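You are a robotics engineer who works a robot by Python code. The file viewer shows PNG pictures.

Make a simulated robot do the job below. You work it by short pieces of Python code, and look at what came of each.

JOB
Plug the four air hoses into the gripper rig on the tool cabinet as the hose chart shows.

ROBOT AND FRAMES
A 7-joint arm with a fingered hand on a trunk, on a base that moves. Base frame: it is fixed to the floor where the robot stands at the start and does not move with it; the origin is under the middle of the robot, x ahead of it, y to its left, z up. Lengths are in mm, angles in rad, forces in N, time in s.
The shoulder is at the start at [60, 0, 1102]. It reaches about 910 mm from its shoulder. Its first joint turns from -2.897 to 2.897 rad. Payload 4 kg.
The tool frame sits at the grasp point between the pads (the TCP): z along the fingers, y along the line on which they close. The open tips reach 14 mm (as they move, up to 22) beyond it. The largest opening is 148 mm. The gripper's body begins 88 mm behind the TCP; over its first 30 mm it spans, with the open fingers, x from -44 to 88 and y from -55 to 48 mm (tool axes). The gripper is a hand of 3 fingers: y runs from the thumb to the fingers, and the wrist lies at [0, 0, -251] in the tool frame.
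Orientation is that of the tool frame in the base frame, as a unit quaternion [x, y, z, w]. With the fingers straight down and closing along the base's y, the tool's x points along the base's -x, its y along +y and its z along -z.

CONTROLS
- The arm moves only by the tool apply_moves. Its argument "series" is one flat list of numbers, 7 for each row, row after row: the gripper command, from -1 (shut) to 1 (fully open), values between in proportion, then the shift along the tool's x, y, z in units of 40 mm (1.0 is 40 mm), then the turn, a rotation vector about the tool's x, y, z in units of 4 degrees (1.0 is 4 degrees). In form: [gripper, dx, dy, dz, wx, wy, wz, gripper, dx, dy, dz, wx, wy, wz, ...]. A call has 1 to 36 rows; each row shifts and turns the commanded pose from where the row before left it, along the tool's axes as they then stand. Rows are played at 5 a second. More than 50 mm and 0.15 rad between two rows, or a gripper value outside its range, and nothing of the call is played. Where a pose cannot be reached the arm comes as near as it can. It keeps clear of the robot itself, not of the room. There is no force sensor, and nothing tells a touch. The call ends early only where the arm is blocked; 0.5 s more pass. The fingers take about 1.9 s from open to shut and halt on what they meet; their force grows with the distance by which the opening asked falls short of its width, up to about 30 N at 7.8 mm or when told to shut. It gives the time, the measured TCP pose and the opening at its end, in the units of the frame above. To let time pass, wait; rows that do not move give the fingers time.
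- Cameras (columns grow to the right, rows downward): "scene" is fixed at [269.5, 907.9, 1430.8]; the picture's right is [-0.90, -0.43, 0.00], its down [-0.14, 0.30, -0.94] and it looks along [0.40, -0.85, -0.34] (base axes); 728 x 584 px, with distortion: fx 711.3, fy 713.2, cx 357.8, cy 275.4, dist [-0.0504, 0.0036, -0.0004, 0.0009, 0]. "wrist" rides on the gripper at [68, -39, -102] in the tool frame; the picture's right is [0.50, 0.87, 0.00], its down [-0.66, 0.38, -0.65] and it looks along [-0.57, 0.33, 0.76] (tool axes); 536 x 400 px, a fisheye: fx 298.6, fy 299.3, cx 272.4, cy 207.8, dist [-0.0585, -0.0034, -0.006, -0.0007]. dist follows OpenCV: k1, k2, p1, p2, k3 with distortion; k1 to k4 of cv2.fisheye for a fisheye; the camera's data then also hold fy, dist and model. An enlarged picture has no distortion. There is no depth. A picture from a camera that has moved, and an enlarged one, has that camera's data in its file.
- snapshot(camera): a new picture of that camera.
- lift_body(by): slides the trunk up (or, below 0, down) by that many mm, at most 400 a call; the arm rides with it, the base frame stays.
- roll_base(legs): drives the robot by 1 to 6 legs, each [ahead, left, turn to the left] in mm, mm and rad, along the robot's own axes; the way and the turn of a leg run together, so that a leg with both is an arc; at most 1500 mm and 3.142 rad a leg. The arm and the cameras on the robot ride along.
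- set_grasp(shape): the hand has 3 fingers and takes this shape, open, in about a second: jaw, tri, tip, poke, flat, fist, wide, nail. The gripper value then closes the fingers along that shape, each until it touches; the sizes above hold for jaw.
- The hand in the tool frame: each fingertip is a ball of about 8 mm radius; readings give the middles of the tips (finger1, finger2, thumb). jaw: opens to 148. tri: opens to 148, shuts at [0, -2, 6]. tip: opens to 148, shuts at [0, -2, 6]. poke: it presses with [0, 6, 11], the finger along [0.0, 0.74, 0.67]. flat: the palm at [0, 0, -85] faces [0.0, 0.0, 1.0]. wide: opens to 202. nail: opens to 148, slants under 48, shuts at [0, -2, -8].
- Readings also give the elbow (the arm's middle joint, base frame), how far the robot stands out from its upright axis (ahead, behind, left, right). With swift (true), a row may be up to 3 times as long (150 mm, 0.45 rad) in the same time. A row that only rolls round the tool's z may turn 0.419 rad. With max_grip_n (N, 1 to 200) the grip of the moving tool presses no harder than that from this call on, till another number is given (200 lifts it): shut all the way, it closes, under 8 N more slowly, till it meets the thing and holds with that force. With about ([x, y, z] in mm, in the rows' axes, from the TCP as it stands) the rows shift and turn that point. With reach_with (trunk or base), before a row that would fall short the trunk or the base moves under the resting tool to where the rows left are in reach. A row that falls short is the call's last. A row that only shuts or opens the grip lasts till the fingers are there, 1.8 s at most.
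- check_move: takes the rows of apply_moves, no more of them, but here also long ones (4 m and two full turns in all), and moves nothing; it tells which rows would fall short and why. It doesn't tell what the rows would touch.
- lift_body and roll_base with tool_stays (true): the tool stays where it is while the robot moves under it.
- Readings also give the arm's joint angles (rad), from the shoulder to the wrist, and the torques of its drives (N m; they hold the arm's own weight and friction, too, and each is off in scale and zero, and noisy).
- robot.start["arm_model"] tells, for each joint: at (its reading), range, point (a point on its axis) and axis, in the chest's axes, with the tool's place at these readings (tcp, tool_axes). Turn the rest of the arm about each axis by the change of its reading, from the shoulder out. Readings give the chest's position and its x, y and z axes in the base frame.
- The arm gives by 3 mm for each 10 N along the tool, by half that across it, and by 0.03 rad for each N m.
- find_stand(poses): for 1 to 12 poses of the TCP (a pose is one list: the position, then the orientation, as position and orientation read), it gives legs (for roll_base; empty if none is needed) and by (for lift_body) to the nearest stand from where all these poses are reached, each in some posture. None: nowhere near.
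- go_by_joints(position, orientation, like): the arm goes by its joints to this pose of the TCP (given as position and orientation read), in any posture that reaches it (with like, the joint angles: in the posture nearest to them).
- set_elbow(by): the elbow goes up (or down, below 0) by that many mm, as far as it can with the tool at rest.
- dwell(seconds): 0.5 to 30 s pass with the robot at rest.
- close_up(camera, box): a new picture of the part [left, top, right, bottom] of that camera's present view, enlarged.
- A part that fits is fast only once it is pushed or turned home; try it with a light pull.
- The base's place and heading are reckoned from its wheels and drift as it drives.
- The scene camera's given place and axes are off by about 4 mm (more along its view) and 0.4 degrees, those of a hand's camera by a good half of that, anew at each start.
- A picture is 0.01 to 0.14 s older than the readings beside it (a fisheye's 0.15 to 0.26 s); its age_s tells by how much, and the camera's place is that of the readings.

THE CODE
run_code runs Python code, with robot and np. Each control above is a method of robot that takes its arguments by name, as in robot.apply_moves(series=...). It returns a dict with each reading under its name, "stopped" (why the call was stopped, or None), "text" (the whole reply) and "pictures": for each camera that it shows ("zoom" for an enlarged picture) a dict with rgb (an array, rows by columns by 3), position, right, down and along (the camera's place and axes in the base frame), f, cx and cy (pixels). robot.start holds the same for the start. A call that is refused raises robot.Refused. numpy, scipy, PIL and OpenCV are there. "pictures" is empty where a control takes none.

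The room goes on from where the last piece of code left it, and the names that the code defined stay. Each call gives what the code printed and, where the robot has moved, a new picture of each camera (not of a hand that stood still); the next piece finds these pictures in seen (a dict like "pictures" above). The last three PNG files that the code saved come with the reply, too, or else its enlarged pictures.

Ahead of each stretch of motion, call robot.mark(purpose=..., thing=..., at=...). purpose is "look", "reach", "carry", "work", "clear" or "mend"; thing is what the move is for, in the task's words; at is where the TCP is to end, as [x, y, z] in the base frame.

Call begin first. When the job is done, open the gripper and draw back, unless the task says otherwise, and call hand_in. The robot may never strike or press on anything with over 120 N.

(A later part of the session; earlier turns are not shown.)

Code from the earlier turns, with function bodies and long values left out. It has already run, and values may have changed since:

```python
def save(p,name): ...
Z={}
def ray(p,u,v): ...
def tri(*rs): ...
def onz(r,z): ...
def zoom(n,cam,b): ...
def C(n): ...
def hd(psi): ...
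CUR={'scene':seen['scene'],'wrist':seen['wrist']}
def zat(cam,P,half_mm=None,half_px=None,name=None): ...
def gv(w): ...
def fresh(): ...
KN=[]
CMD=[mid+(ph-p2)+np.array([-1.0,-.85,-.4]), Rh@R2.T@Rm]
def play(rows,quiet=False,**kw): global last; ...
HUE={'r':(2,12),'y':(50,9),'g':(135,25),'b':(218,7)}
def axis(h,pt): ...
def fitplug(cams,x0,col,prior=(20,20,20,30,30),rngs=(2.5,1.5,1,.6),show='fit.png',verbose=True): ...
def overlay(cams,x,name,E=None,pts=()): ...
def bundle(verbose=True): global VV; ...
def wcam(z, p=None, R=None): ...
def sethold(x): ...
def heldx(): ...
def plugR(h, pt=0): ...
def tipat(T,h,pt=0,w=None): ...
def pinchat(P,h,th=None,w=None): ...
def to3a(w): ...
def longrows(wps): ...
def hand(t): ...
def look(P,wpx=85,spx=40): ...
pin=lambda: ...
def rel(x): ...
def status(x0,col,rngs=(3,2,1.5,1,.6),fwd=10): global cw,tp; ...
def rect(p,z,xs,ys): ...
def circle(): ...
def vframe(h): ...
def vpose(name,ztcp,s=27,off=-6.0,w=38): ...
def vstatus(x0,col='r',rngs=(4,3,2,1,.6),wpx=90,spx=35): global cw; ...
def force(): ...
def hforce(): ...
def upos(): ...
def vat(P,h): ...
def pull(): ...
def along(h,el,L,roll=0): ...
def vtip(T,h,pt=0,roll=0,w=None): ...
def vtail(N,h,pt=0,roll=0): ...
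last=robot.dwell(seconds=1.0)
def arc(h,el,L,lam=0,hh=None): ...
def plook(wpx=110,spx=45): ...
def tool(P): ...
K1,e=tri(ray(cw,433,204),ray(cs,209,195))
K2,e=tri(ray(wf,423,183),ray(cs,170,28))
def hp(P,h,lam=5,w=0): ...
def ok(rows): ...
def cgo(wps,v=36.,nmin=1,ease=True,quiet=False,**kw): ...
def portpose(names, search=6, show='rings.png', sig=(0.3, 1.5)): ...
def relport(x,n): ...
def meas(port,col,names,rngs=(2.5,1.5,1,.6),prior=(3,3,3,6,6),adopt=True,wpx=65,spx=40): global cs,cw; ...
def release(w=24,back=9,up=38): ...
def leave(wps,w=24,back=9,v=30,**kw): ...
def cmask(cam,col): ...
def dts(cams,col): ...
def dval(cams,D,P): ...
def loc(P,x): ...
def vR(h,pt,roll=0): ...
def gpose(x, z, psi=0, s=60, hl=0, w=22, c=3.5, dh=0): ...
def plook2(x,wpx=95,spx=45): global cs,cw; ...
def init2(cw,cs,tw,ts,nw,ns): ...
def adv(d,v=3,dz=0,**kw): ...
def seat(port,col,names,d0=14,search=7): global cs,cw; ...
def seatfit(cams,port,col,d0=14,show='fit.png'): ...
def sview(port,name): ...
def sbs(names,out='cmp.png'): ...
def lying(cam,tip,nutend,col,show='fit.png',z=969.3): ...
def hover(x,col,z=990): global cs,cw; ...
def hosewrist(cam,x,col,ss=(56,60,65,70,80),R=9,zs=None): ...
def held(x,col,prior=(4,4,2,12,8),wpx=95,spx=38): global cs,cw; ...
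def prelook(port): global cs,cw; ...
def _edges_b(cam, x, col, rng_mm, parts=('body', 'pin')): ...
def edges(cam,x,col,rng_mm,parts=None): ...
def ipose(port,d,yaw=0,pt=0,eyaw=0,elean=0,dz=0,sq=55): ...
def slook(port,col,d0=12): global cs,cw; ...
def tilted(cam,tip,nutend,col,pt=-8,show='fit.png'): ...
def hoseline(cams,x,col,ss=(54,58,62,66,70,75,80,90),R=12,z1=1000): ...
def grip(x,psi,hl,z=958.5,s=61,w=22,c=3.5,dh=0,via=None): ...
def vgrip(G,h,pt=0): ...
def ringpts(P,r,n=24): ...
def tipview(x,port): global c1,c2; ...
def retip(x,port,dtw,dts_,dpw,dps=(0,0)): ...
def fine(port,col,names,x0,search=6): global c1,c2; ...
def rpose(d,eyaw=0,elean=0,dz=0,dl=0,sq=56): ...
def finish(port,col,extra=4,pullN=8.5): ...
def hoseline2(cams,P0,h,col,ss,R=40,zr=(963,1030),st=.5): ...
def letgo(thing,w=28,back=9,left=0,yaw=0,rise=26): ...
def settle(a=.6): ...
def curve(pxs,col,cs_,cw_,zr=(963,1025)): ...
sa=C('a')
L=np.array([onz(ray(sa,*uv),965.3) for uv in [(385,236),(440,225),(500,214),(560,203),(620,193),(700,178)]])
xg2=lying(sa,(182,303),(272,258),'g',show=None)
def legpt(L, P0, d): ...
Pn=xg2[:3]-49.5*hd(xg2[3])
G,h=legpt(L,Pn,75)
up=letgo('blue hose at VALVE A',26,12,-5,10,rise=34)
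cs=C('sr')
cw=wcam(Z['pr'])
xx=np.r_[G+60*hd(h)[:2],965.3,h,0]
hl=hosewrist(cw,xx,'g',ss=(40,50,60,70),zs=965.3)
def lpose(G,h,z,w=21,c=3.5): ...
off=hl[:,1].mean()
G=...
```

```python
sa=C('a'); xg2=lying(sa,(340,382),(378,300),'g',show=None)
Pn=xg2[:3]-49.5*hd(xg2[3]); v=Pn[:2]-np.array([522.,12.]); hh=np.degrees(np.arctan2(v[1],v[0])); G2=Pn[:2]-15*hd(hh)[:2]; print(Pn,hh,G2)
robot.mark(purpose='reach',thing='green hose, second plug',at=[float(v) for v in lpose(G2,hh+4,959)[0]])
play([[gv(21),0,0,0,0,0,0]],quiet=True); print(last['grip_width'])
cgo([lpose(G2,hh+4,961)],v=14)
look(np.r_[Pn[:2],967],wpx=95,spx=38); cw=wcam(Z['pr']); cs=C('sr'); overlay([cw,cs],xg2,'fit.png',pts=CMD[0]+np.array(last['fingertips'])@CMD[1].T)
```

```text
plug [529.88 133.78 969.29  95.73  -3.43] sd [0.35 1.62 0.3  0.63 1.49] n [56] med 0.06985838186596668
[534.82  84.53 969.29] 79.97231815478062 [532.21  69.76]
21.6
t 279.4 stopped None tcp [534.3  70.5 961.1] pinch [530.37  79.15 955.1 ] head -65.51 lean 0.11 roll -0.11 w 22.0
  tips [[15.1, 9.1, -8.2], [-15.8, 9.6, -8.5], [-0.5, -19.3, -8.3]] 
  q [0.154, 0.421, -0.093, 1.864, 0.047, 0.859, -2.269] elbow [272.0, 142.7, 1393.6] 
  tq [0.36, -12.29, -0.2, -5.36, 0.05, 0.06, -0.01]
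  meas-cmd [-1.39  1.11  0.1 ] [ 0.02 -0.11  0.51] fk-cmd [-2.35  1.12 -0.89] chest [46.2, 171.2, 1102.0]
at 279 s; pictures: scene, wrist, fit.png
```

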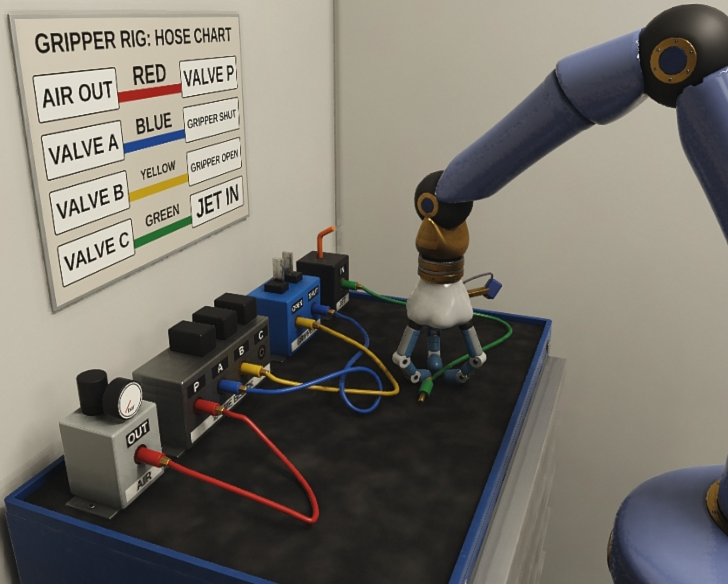

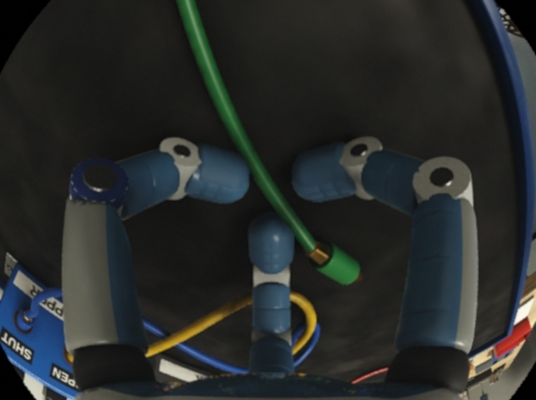

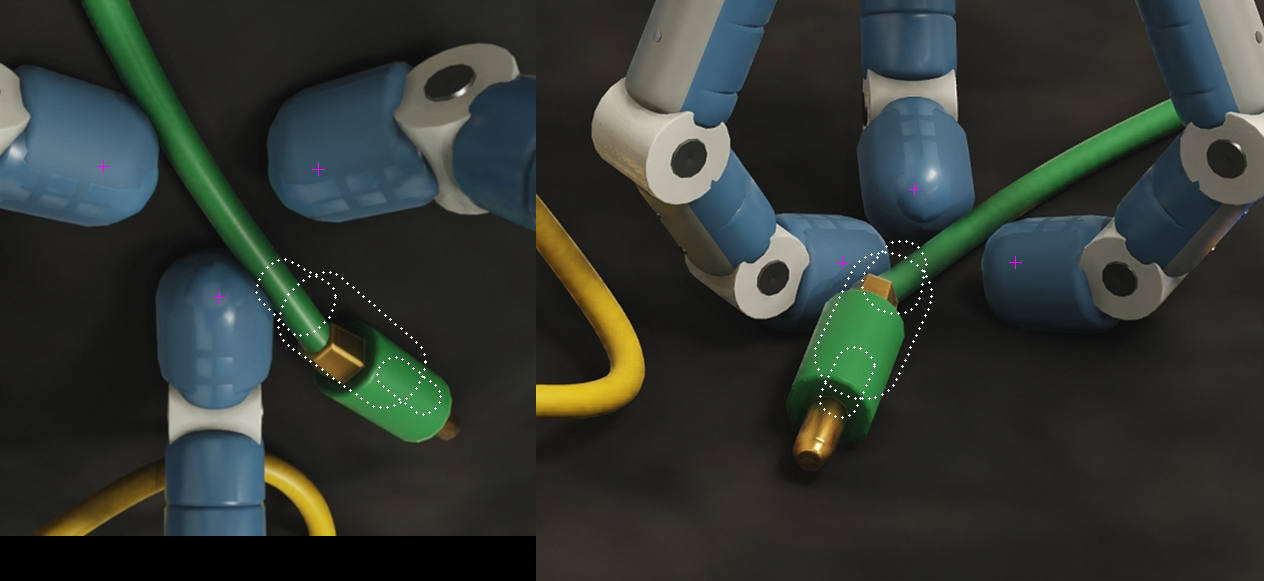

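```python
settle(.6); cw=wcam(Z['pr'])
xg2=fitplug([cw,cs],init2(cw,cs,(450,430),(274,457),(340,358),(343,290)),'g',prior=(3,3,2,8,6),rngs=(2,1.5,1,.6)); print(hoseline([cw,cs],xg2,'g',ss=(56,60,64,68,72,80,90,100),R=20))
for t in CMD[0]+np.array(last['fingertips'])@CMD[1].T: print(loc(t,xg2))
print(loc(CMD[0],xg2))
```

```text
tri err [0.56, 0.56] [0.05, 0.05] len 45.0
plug [529.83 148.16 966.65  95.49  -9.36] sd [0.28 0.32 0.31 0.73 0.83] n [89, 58] med 0.14913572182002102
[[ 56.    -2.75 963.     2.83   4.86]
 [ 60.    -2.   963.     2.92   2.53]
 [ 64.     1.75 969.5    2.68   2.6 ]
 [ 68.     1.5  967.5    2.86   2.68]
 [ 72.     1.75 966.5    2.89   2.7 ]
 [ 80.     3.5  966.     2.9    2.72]
 [ 90.     6.25 965.5    2.68   2.67]
 [100.     9.25 965.25   2.63   2.52]]
[ 74.36  19.96 968.96]
[ 64.09  -9.19 969.26]
[ 96.35  -3.84 969.06]
[ 78.2    2.76 960.76]
at 279 s; pictures: fit.png
```

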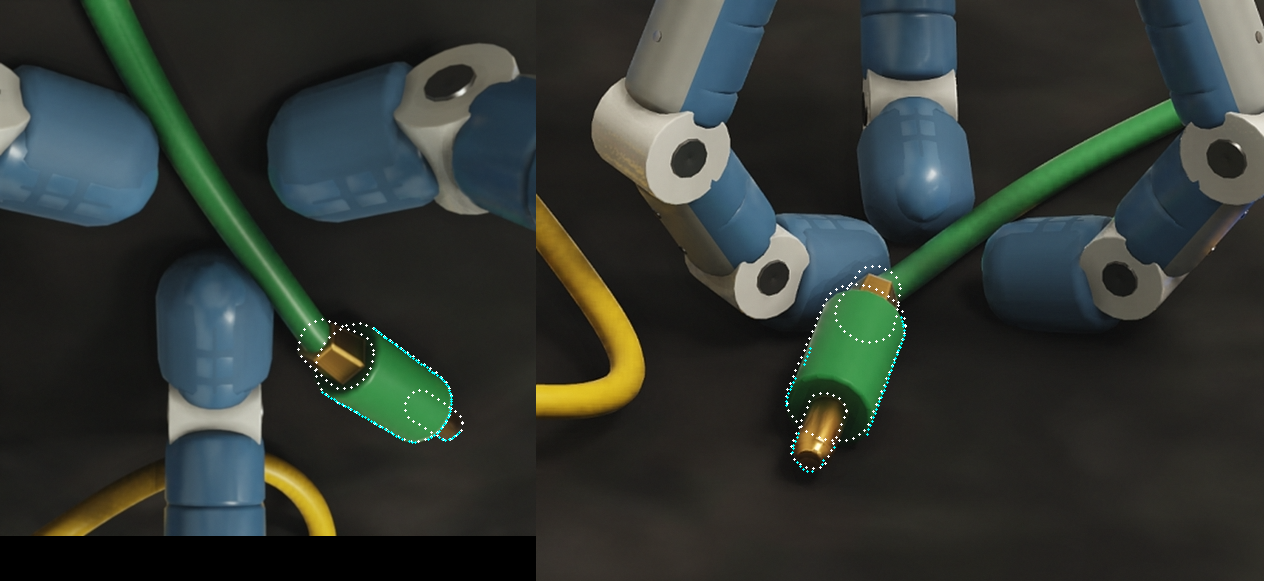

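```python
P=np.r_[xg2[:2],959.6]-58.5*hd(xg2[3])-1.5*hd(xg2[3]+90)
cgo([(P,CMD[1].copy(),21)],v=10,nmin=3,quiet=True); print(last['position'],last['fingertips'])
look(xg2[:3]-45*hd(xg2[3]),wpx=95,spx=38); cw=wcam(Z['pr']); cs=C('sr'); x=fitplug([cw,cs],xg2+np.r_[2*hd(xg2[3]),0,0],'g',prior=(5,5,2,8,6),rngs=(5,4,3,2,1,.6)); s_now=loc(CMD[0],x)[0]; print('s',s_now)
if 57<s_now<66:
    play([[-1,0,0,0,0,0,0]]*2,max_grip_n=12,quiet=True); print('12 N',last['grip_width'],last['fingertips'])
    play([[-1,0,0,0,0,0,0]]*2,max_grip_n=25,quiet=True); print('25 N',last['grip_width'],last['fingertips'],last['position'])
    x=held(x,'g',prior=(4,4,1.5,12,6))
```

```text
[536.8, 88.3, 960.2] [[15.1, 9.1, -8.2], [-15.8, 9.6, -8.5], [-0.5, -19.3, -8.3]]
plug [530.56 149.17 966.84  95.54  -7.95] sd [0.25 0.25 0.5  0.58 1.1 ] n [88, 50] med 0.06460917124356008
s 59.43376567560697
12 N 6.6 [[10.0, 6.2, -7.3], [-8.7, 5.3, -9.2], [0.2, -11.4, -7.8]]
25 N 6.1 [[10.0, 6.2, -7.3], [-8.2, 4.9, -9.2], [0.2, -11.4, -7.8]] [536.9, 88.4, 960.4]
plug [530.6  149.84 970.22  95.26  -4.84] sd [0.22 0.23 0.42 0.55 1.02] n [92, 48] med 0.07468020317630053
  s 56.9 dist 13.4 left 10.7 up -8.1
  s 52.5 dist 9.1 left -7.0 up -5.9
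  s 70.5 dist 9.8 left -4.3 up -8.8
at 283 s; pictures: scene, wrist, fit.png
```

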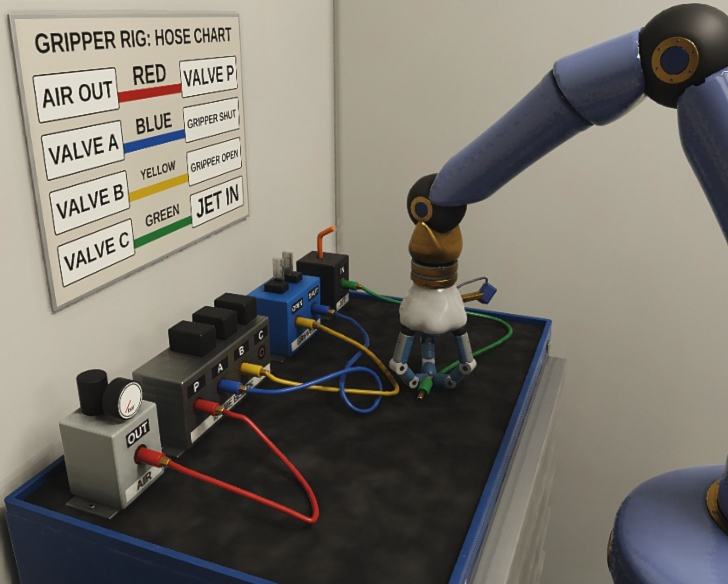

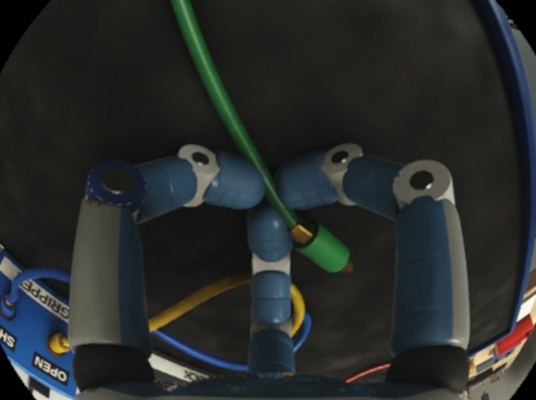

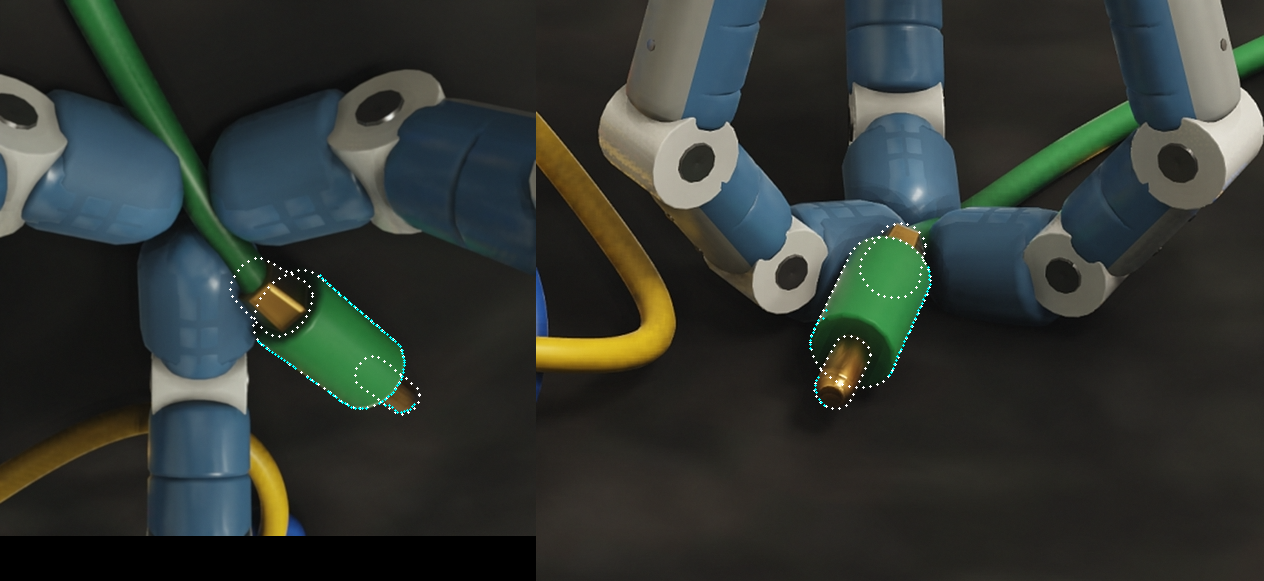

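```python
sethold(x); pre=ipose('C',-16); print(pre)
robot.mark(purpose='carry',thing='green hose to VALVE C',at=[float(v) for v in pre[0]])
G0=x[:3]-60*axis(x[3],x[4])
wps=[vgrip(G0+[1,2,25],93,-3),vgrip([555,110,1050],72,2),vgrip([610,155,1072],35,4),vgrip([655,181,1055],8,3),pre]
cgo(wps,v=24,max_grip_n=30)
prelook('C'); print(pull())
```

```text
held tip [-18.51  57.17 -10.62] axis [-0.32  0.94  0.08]
(array([664.21, 184.19, 996.27]), array([[-0.37,  0.93,  0.08],
       [ 0.93,  0.37,  0.  ],
       [-0.03,  0.08, -1.  ]]), 0)
t 286.8 stopped None tcp [664.2 183.9 994.6] pinch [673.45 187.57 989.39] head -157.54 lean 4.91 roll -1.58 w 0.9
  tips [[10.6, 2.5, -9.2], [-5.8, 1.5, -12.2], [-0.5, -9.4, -6.6]] 
  q [-0.227, 0.656, -0.316, 1.381, 0.227, 1.054, -0.517] elbow [334.4, 214.3, 1349.8] 
  tq [-0.43, -15.03, -1.04, -5.08, 0.06, 0.05, 0.01]
  meas-cmd [-0.01 -0.29 -1.67] [-0.01 -0.06  0.75] fk-cmd [-0.26  1.15 -1.7 ] chest [46.1, 171.1, 1102.0]
[-0.39  0.27]
at 287 s; pictures: scene, wrist, fit.png
```

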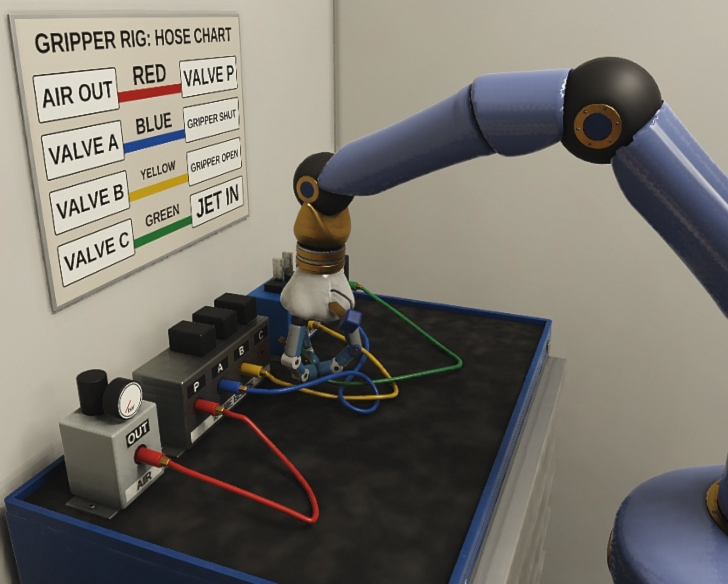

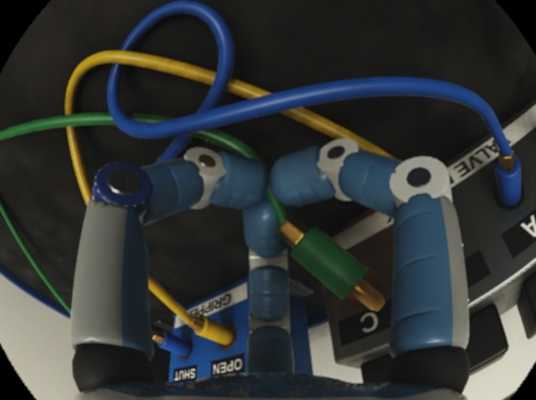

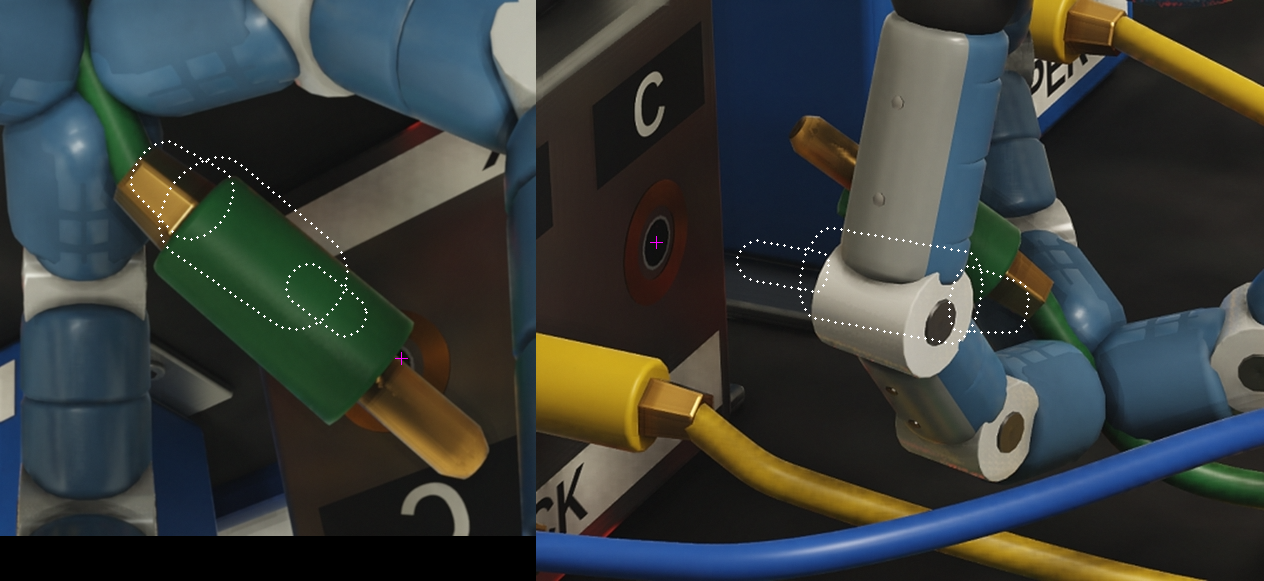

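```python
settle(.5); cw=wcam(Z['pr'])
x=fitplug([cw,cs],init2(cw,cs,(467,456),(270,132),(155,200),(492,285)),'g',prior=(3,3,3,8,8),rngs=(2,1.5,1,.6)); print(relport(x,'C')); rel(x); sethold(x)
za=zoom('a','scene',[285,335,405,431]); zb=zoom('b','wrist',[90,70,310,290])
```

```text
tri err [0.47, 0.47] [0.58, 0.58] len 44.6
plug [ 701.78  204.59 1046.81   32.84   41.46] sd [0.32 0.24 0.26 1.78 1.3 ] n [97, 37] med 0.09786968791117191
[-36.37  17.55  34.88  29.77  41.46]
  s 57.0 dist 15.0 left 13.7 up -4.5
  s 58.1 dist 2.1 left -2.0 up -0.5
  s 69.4 dist 5.0 left 5.0 up 0.4
held tip [  3.44  46.41 -47.93] axis [ 0.13  0.79 -0.6 ]
at 287 s; pictures: fit.png, a.png, b.png
```

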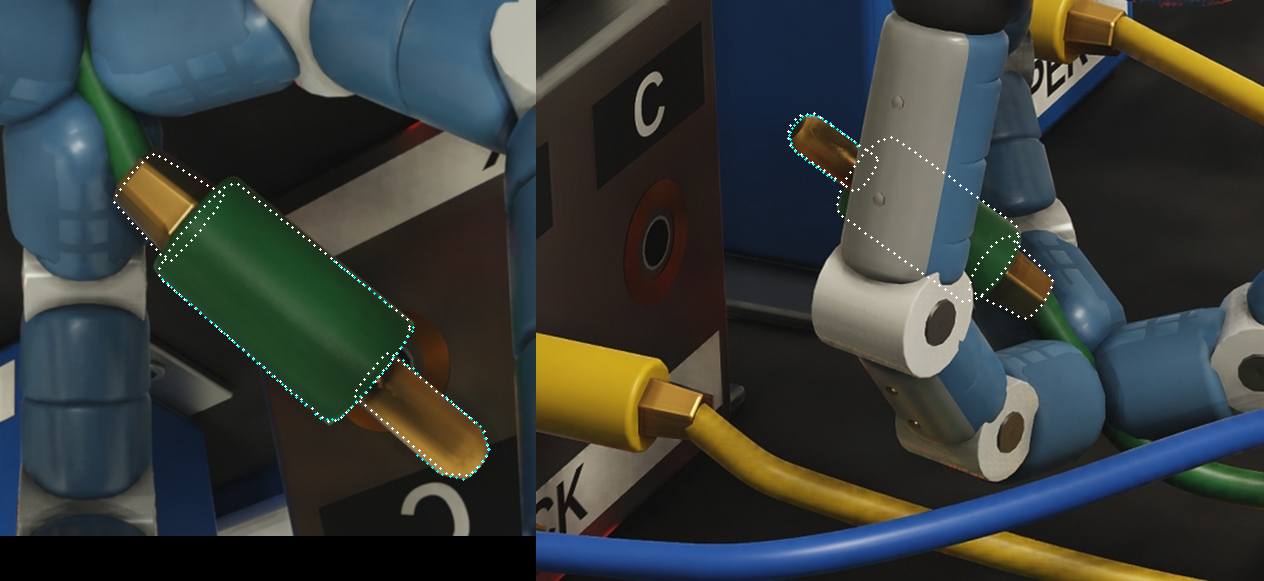

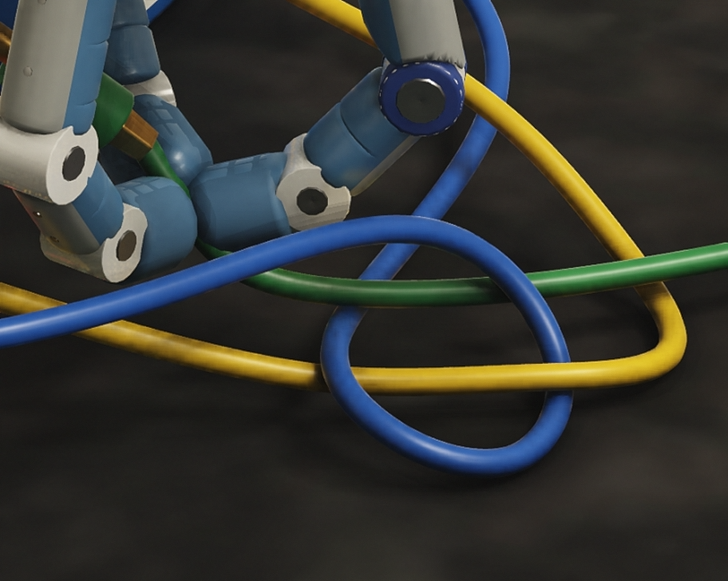

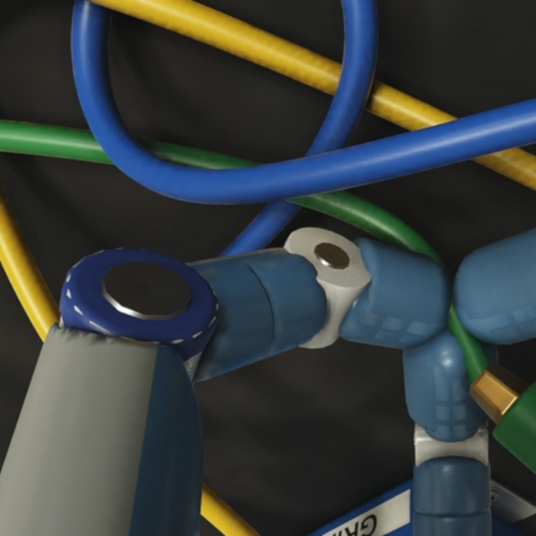

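```python
P=np.array([667.,162.,986.])
robot.mark(purpose='mend',thing='green hose, plug swivelled in the grip',at=[float(v) for v in P])
cgo([(P,CMD[1].copy(),0)],v=10,nmin=3,quiet=True); print(pull(),last['fingertips'])
play([[gv(8),0,0,0,0,0,0],[gv(15),0,0,0,0,0,0],[gv(22),0,0,0,0,0,0]],quiet=True); print(last['grip_width'],last['fingertips'])
fresh(); za=zoom('a','scene',[260,320,400,432]); zb=zoom('b','wrist',[130,70,410,350])
```

```text
[ 0.39 -0.34] [[10.9, 2.4, -8.1], [-5.8, 1.5, -12.2], [0.2, -8.9, -6.0]]
24.7 [[18.0, 11.5, -7.7], [-16.2, 10.3, -8.1], [0.5, -22.0, -7.7]]
at 291 s; pictures: scene, wrist, a.png, b.png
```

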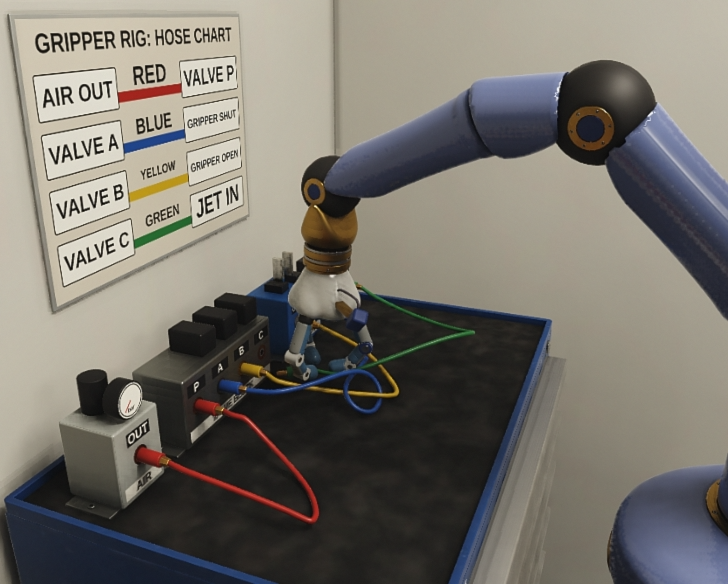

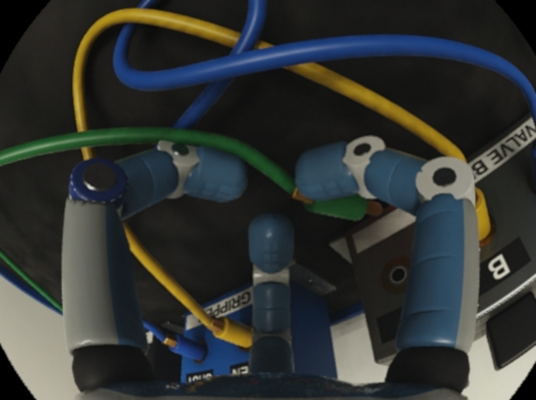

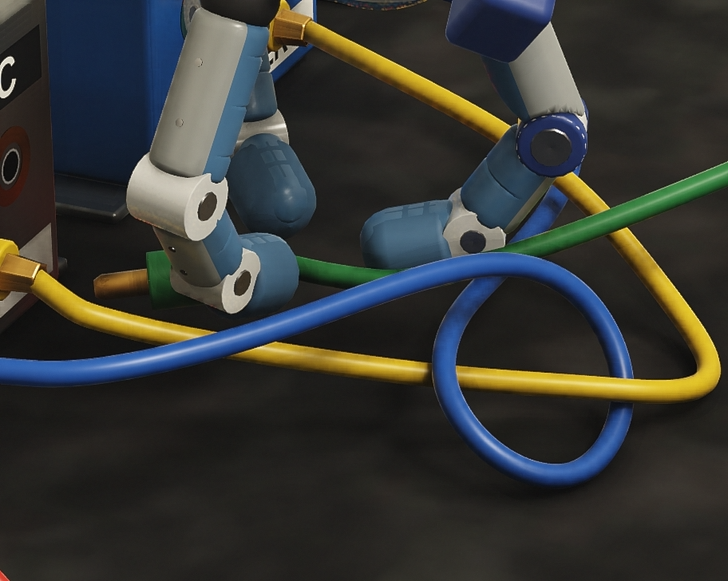

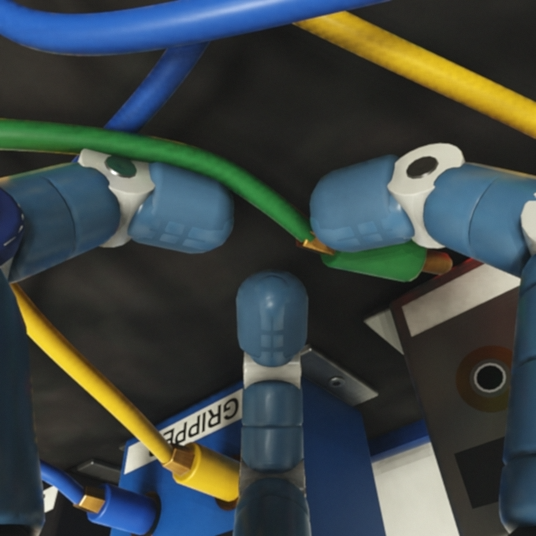

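```python
import inspect
fresh()
```

```text
at 291 s; pictures: none, as the robot has not moved
```

```python
P=np.array([690,185,985.])
zat('scene',P,half_px=55,name='a'); zat('wrist',P,half_px=130,name='b')
save(Z['a'],'a.png'); save(Z['b'],'b.png'); save(CUR['scene'],'sc.png')
```

```text
at 291 s; pictures: a.png, b.png, sc.png
```

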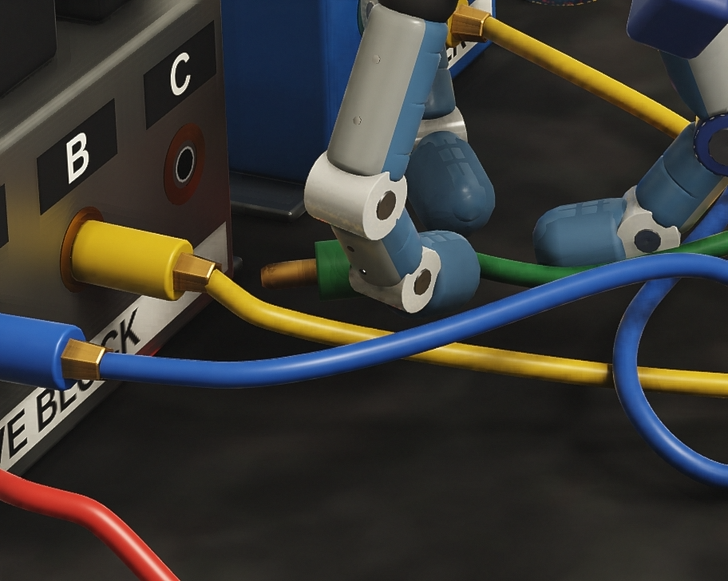

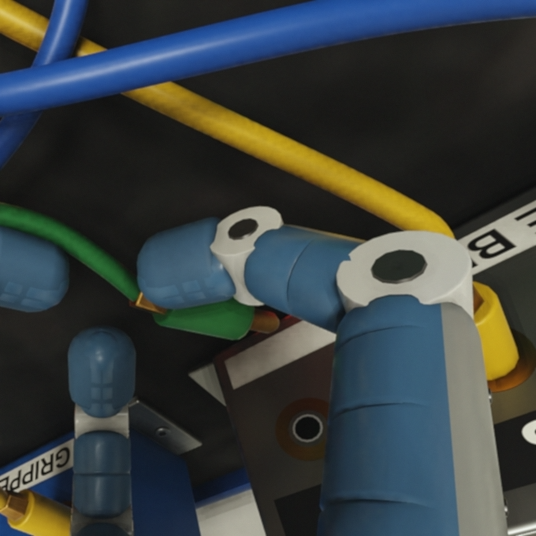

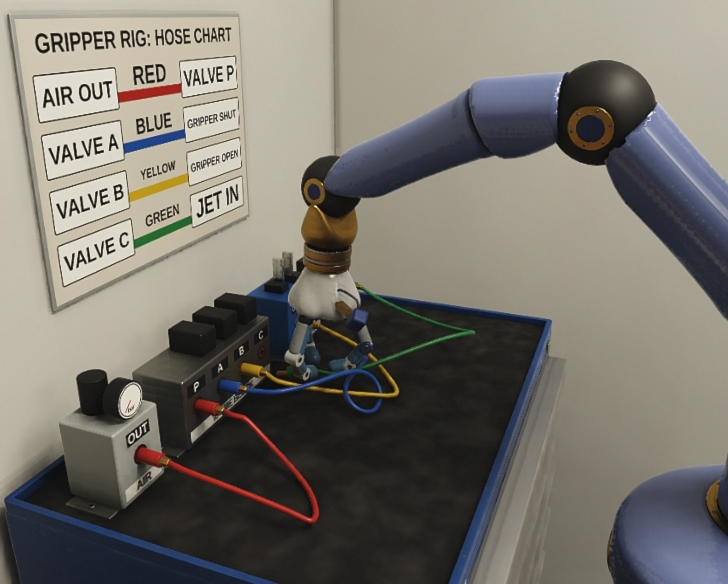

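```python
cw=wcam(Z['b']); cs=C('a')
x0=init2(cw,cs,(279,323),(262,275),(135,300),(455,262)); print(x0)
print(list(HUE.keys()) if isinstance(HUE,dict) else HUE)
xg=fitplug([cw,cs],x0,'green',prior=(5,5,5,12,12),rngs=(3,2,1.5,1,.6)); print(xg); rel(xg)
print(hoseline([cw,cs],xg,'green',ss=(54,58,62,66,70,75,80,90,100),R=25,z1=1010).round(1))
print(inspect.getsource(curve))
```

```text
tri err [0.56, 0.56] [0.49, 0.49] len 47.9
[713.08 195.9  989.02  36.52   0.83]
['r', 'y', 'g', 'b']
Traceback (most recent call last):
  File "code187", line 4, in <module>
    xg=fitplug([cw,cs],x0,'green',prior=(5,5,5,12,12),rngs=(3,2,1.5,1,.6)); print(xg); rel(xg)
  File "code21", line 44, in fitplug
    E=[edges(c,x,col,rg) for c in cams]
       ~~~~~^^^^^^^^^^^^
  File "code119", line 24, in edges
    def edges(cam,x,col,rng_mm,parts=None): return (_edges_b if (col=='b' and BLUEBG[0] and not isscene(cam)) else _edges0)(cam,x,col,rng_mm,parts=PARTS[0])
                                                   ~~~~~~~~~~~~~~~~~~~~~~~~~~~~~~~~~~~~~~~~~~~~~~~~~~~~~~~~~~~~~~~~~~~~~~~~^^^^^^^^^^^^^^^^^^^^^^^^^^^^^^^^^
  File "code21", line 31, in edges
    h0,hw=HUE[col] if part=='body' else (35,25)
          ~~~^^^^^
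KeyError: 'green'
at 291 s; pictures: none, as the robot has not moved
```

```python
xg=fitplug([cw,cs],x0,'g',prior=(5,5,5,12,12),rngs=(3,2,1.5,1,.6)); print(xg); rel(xg)
print(hoseline([cw,cs],xg,'g',ss=(54,58,62,66,70,75,80,90,100),R=25,z1=1010).round(1))
```

```text
plug [713.39 196.01 989.32  34.89   1.81] sd [0.5  0.48 0.59 1.33 1.27] n [73, 46] med 0.14670531700484868
[713.39 196.01 989.32  34.89   1.81]
  s 42.6 dist 15.2 left 13.9 up 6.1
  s 51.6 dist 20.6 left -19.1 up 7.6
  s 79.2 dist 6.7 left 4.4 up 5.1
[[  54.     7.   993.     2.4    0.7]
 [  58.     8.2  990.8    2.7    2.1]
 [  62.    10.2  990.2    2.8    2.3]
 [  66.    12.2  990.2    2.8    2.3]
 [  70.    14.8  991.2    2.7    1.8]
 [  75.    18.   993.     2.5    0.7]
 [  80.    20.   994.8    2.5    0. ]
 [  90.    25.   987.5   -5.8  -12.4]
 [ 100.    25.  1009.8 -185.9   -7.7]]
at 291 s; pictures: fit.png
```

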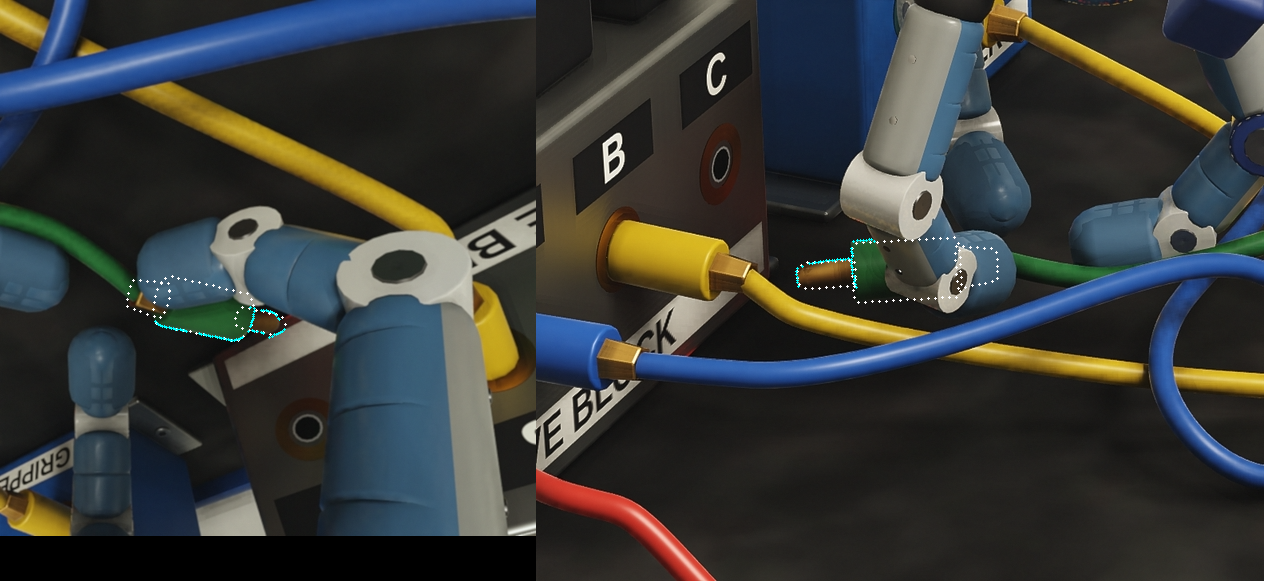

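```python
print('KN',KN,'K1',K1,'K2',K2)
# knuckle hubs of finger1 (visible dark hubs)
for n,(a,b) in dict(K1=((423,283),(243,229)),K2=((386,205),(399,267))).items():
    P,e=tri(ray(cs,*a),ray(cw,*b)); print(n,P,e,tool(P))
g=curve([(490,267),(520,273),(550,277),(580,275),(610,268),(640,261),(670,252),(700,244),(724,238)],'g',cs,cw); print(g.round(1))
y=curve([(225,290),(260,313),(300,326),(350,338),(450,356),(520,365),(590,374),(660,379)],'y',cs,cw); print(y.round(1))
b=curve([(130,368),(200,375),(280,374),(360,358),(450,329),(530,300),(600,277),(660,266),(710,268)],'b',cs,cw); print(b.round(1))
```

```text
KN [({'position': array([ 269.5,  907.9, 1430.8]), 'right': array([-0.9 , -0.43,  0.  ]), 'down': array([-0.14,  0.3 , -0.94]), 'along': array([ 0.4 , -0.85, -0.34]), 'f': 2821.4, 'cx': -525.2, 'cy': 771.3, 'age_s': 0.05}, (598, np.float64(480.88367136223127)), array([ 302.9 ,   88.14, 1235.5 ]), 2.0), ({'position': array([ 269.5,  907.9, 1430.8]), 'right': array([-0.9 , -0.43,  0.  ]), 'down': array([-0.14,  0.3 , -0.94]), 'along': array([ 0.4 , -0.85, -0.34]), 'f': 2821.4, 'cx': -525.2, 'cy': 771.3, 'age_s': 0.05}, (79, np.float64(430.99868245552875)), array([ 447.96,   87.53, 1235.3 ]), 2.0), ({'position': array([ 269.5,  907.9, 1430.8]), 'right': array([-0.9 , -0.43,  0.  ]), 'down': array([-0.14,  0.3 , -0.94]), 'along': array([ 0.4 , -0.85, -0.34]), 'f': 2821.4, 'cx': -525.2, 'cy': 771.3, 'age_s': 0.05}, (393, np.float64(374.3852207272078)), array([ 376.3 ,  -37.69, 1235.4 ]), 2.0)] K1 [ 640.83  165.67 1109.61] K2 [ 651.94  161.94 1141.15]
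K1 [ 663.25  203.29 1001.55] [0.18, 0.18] [ 39.31  13.09 -15.62]
K2 [ 662.61  221.08 1030.68] [0.14, 0.14] [ 55.28  21.42 -44.62]
[[ 663.1  169.5  990.     8.2]
 [ 655.3  168.4  989.5    8.9]
 [ 647.5  167.2  989.5   10. ]
 [ 639.9  165.7  991.     9.9]
 [ 632.6  163.6  993.5    9.8]
 [ 619.1  174.5 1003.5  -39.2]
 [ 647.8   96.   963.   -99. ]
 [ 642.4   88.5  963.   -99. ]
 [ 638.    82.6  963.   -99. ]]
[[ 732.1  184.   975.5  -14.1]
 [ 688.6  237.2 1004.5    6.2]
 [ 681.1  231.7 1000.    15.4]
 [ 671.2  225.6  996.    14.2]
 [ 651.1  213.1  989.5   15.5]
 [ 636.4  205.3  986.5   15.3]
 [ 620.4  199.8  985.    -2.8]
 [ 607.2  188.6  981.    17.4]]
[[ 745.   209.7  963.   -17.4]
 [ 726.   206.9  964.   -46.2]
 [ 671.7  256.7 1002.   -82.9]
 [ 652.6  252.7 1008.5  -10.3]
 [ 636.8  238.6 1012.5   25.6]
 [ 626.1  219.3 1013.    21.9]
 [ 618.4  198.  1010.5    9.1]
 [ 606.5  189.6 1012.   -11. ]
 [ 634.2  100.   963.   -99. ]]
at 291 s; pictures: none, as the robot has not moved
```

```python
P=np.array([630,145,992.])
zat('scene',P,half_px=40,name='a2'); zat('wrist',P,half_px=100,name='b2')
save(Z['a2'],'a.png'); save(Z['b2'],'b.png'); save(CUR['wrist'],'w.png')
```

```text
at 291 s; pictures: a.png, b.png, w.png
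```

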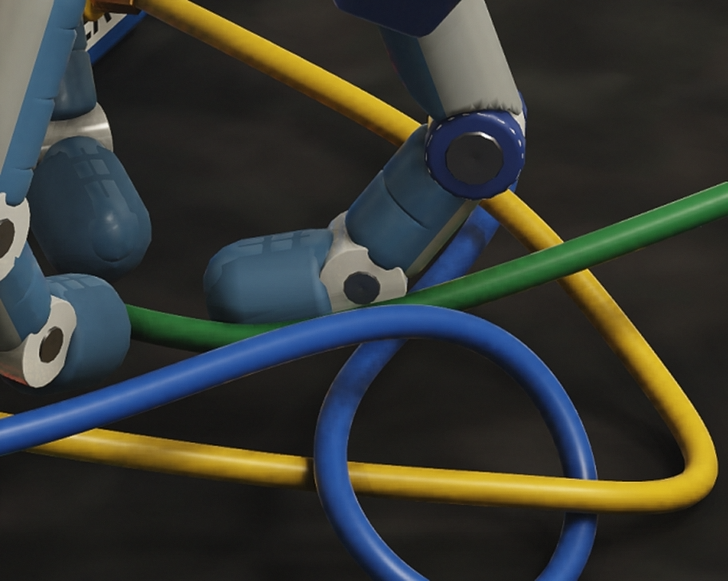

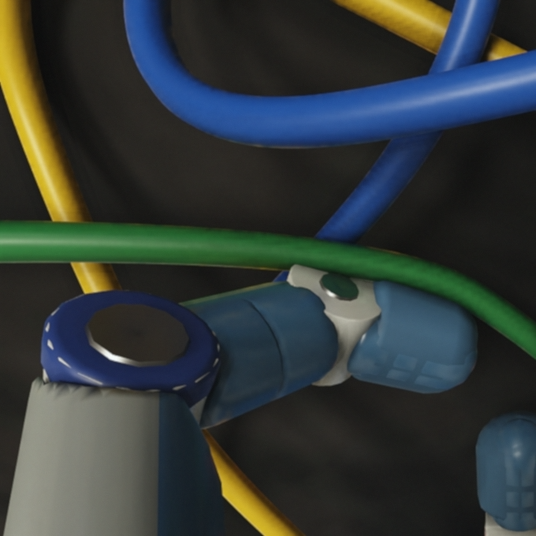

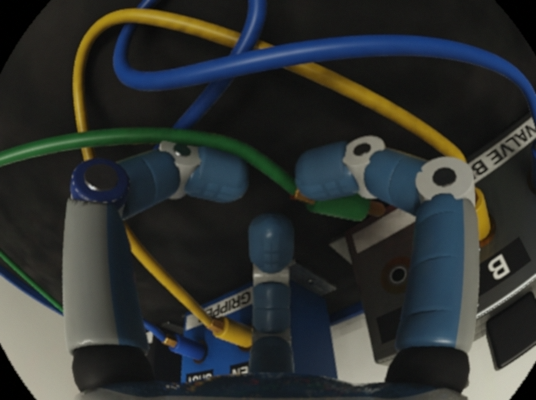

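```python
cw2=wcam(Z['b2']); cs2=C('a2')
print(curve([(150,325),(200,335),(240,338),(420,301),(470,290),(520,273),(570,256),(620,238),(680,215)],'g',cs2,cw2,zr=(975,1040)).round(1))
print(curve([(480,228),(455,258),(375,355),(345,395),(332,440),(340,490)],'b',cs2,cw2,zr=(963,1005)).round(1))
print(curve([(200,28),(300,75),(390,122),(510,212),(540,240),(600,305),(650,375),(690,440)],'y',cs2,cw2,zr=(963,1015)).round(1))
for n,(a,b) in dict(K1=((361,288),(339,288)),K2=((474,160),(137,333))).items():
    P,e=tri(ray(cs2,*a),ray(cw2,*b)); print(n,P,e,tool(P))
```

```text
[[ 662.6  168.4  989.5    8.1]
 [ 652.5  168.1  989.5   12.4]
 [ 645.   167.   990.    13. ]
 [ 615.   154.6  998.     6.6]
 [ 607.8  148.7  999.     5.6]
 [ 602.7  138.   998.5    5.5]
 [ 595.6  131.7 1000.5    5.4]
 [ 588.6  124.9 1002.5    6.1]
 [ 596.3   75.9  983.5  -99. ]]
[[ 621.6  113.4  992.5    0.5]
 [ 640.4   83.2  968.5   -4.8]
 [ 611.2  181.7 1001.    19.6]
 [ 616.9  181.9  992.    19.4]
 [ 619.2  182.7  983.    13.5]
 [ 621.5  174.8  968.5   20. ]]
[[ 740.9   -4.3  963.   -99. ]
 [ 710.4    8.6  963.   -99. ]
 [ 648.9   94.7 1001.    12.9]
 [ 602.1  143.9 1013.5   -8.2]
 [ 599.2  137.2 1005.5    1.1]
 [ 578.7  157.9 1006.5   25.4]
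 [ 573.2  147.7  989.    23.5]
 [ 568.2  140.5  973.5   19.8]]
K1 [625.76 155.25 998.63] [0.58, 0.58] [  8.64 -39.65 -16.09]
K2 [ 605.79  150.71 1026.31] [0.42, 0.42] [ 11.06 -57.6  -45.38]
at 291 s; pictures: none, as the robot has not moved
```

```python
tgt=(np.array([661.5,163.8,981.2]),vframe(-60),21)
robot.mark(purpose='mend',thing='green hose plug for VALVE C',at=[661.5,163.8,981.2])
cgo([tgt],v=4,nmin=3)
P=np.array([680,178,989.])
look(P,wpx=110,spx=38); cw=wcam(Z['pr']); cs=C('sr'); overlay([cw,cs],xg,'fit.png')
print(last['fingertips'], CMD[0]+np.array(last['fingertips'])@CMD[1].T)
```

```text
t 292.0 stopped None tcp [661.6 163.5 982. ] pinch [669.8  168.32 976.02] head -149.59 lean 0.11 roll 0.06 w 21.4
  tips [[17.3, 9.6, -8.2], [-16.2, 10.3, -8.1], [0.5, -18.6, -7.4]] 
  q [-0.157, 0.719, -0.279, 1.304, 0.201, 1.145, -0.67] elbow [354.2, 199.2, 1330.0] 
  tq [-0.02, -15.58, -1.06, -5.91, -0.01, 0.23, -0.01]
  meas-cmd [ 0.1 -0.3  0.8] [ 0.1  -0.06  0.41] fk-cmd [-1.24  0.46 -0.33] chest [46.4, 171.5, 1102.0]
[[17.3, 9.6, -8.2], [-16.2, 10.3, -8.1], [0.5, -18.6, -7.4]] [[661.16 183.58 989.4 ]
 [678.52 154.92 989.3 ]
 [645.14 154.93 988.6 ]]
at 292 s; pictures: scene, wrist, fit.png
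```

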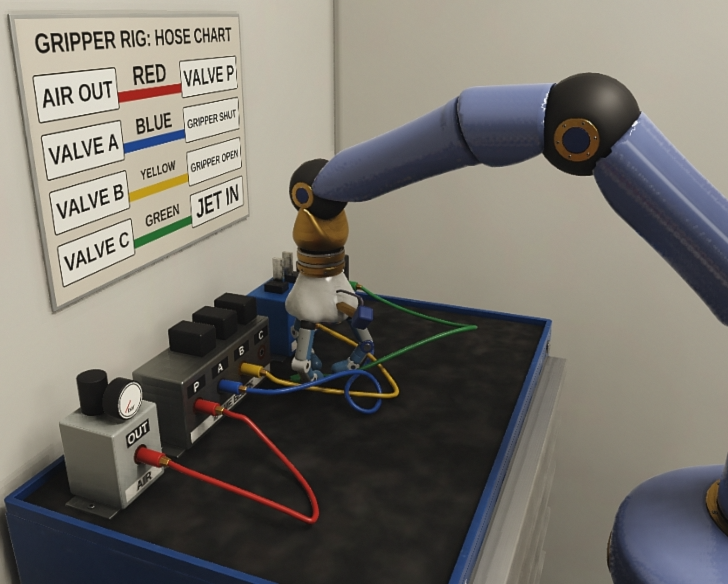

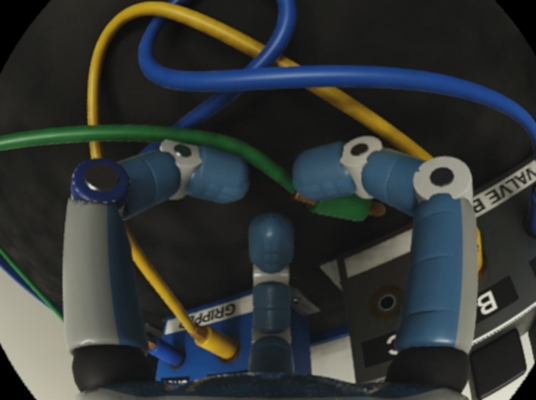

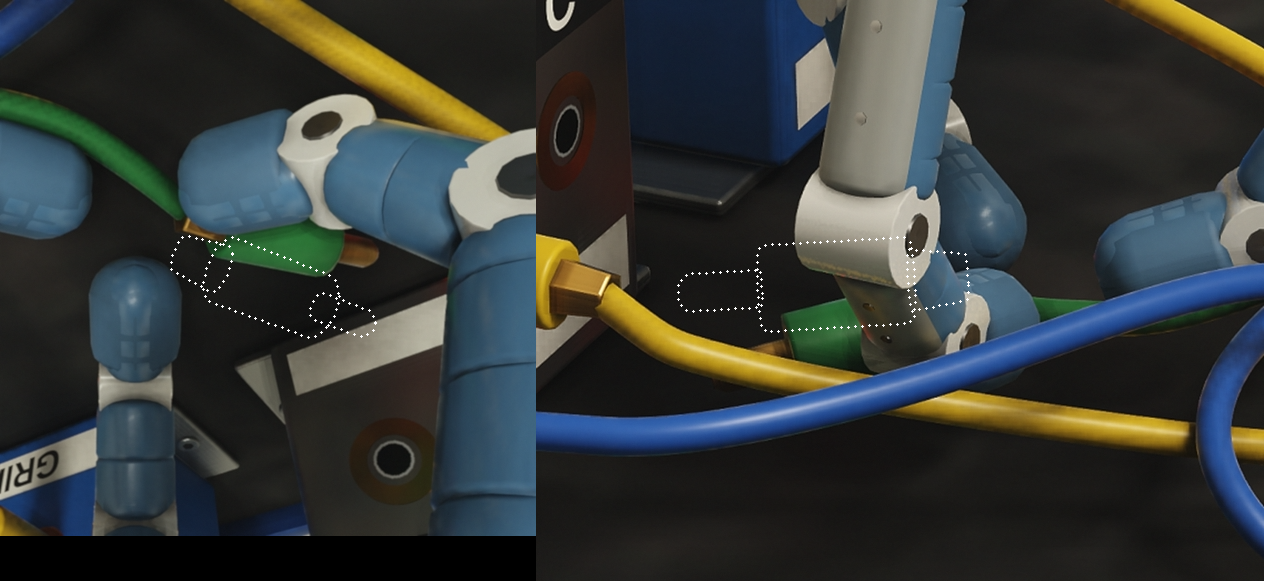

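```python
x0=init2(cw,cs,(377,254),(735-536,356),(180,224),(1015-536,305)); print(x0)
xg=fitplug([cw,cs],np.r_[x0[:3],43,-8],'g',prior=(5,5,5,12,12),rngs=(3,2,1.5,1,.6)); print(xg); rel(xg)
print(hoseline([cw,cs],xg,'g',ss=(54,58,62,66,70,75,80),R=25,z1=1010).round(1))
zoom('a',"scene",[250,250,520,440]); zoom('b','wrist',[0,0,330,330])
```

```text
tri err [0.15, 0.15] [2.27, 2.27] len 47.5
[697.79 203.76 984.27  42.61  -4.41]
plug [702.27 202.82 979.32  38.36  -8.92] sd [0.28 0.19 0.27 0.67 0.76] n [80, 45] med 0.0841307524708689
[702.27 202.82 979.32  38.36  -8.92]
  s 45.2 dist 10.9 left 10.4 up 3.1
  s 49.3 dist 22.9 left -22.8 up 2.3
  s 75.1 dist 3.2 left -2.1 up -2.4
[[ 54.    4.5 989.2   2.2  -0.2]
 [ 58.    5.5 987.8   2.7   1.3]
 [ 62.    7.8 989.    2.7   0.5]
 [ 66.    9.5 989.8   2.7  -1.4]
 [ 70.    8.  984.    2.7  -3.1]
 [ 75.    9.  983.8   2.6   0.1]
 [ 80.    9.5 984.8   2.4   0.5]]
at 292 s; pictures: fit.png, a.png, b.png
```

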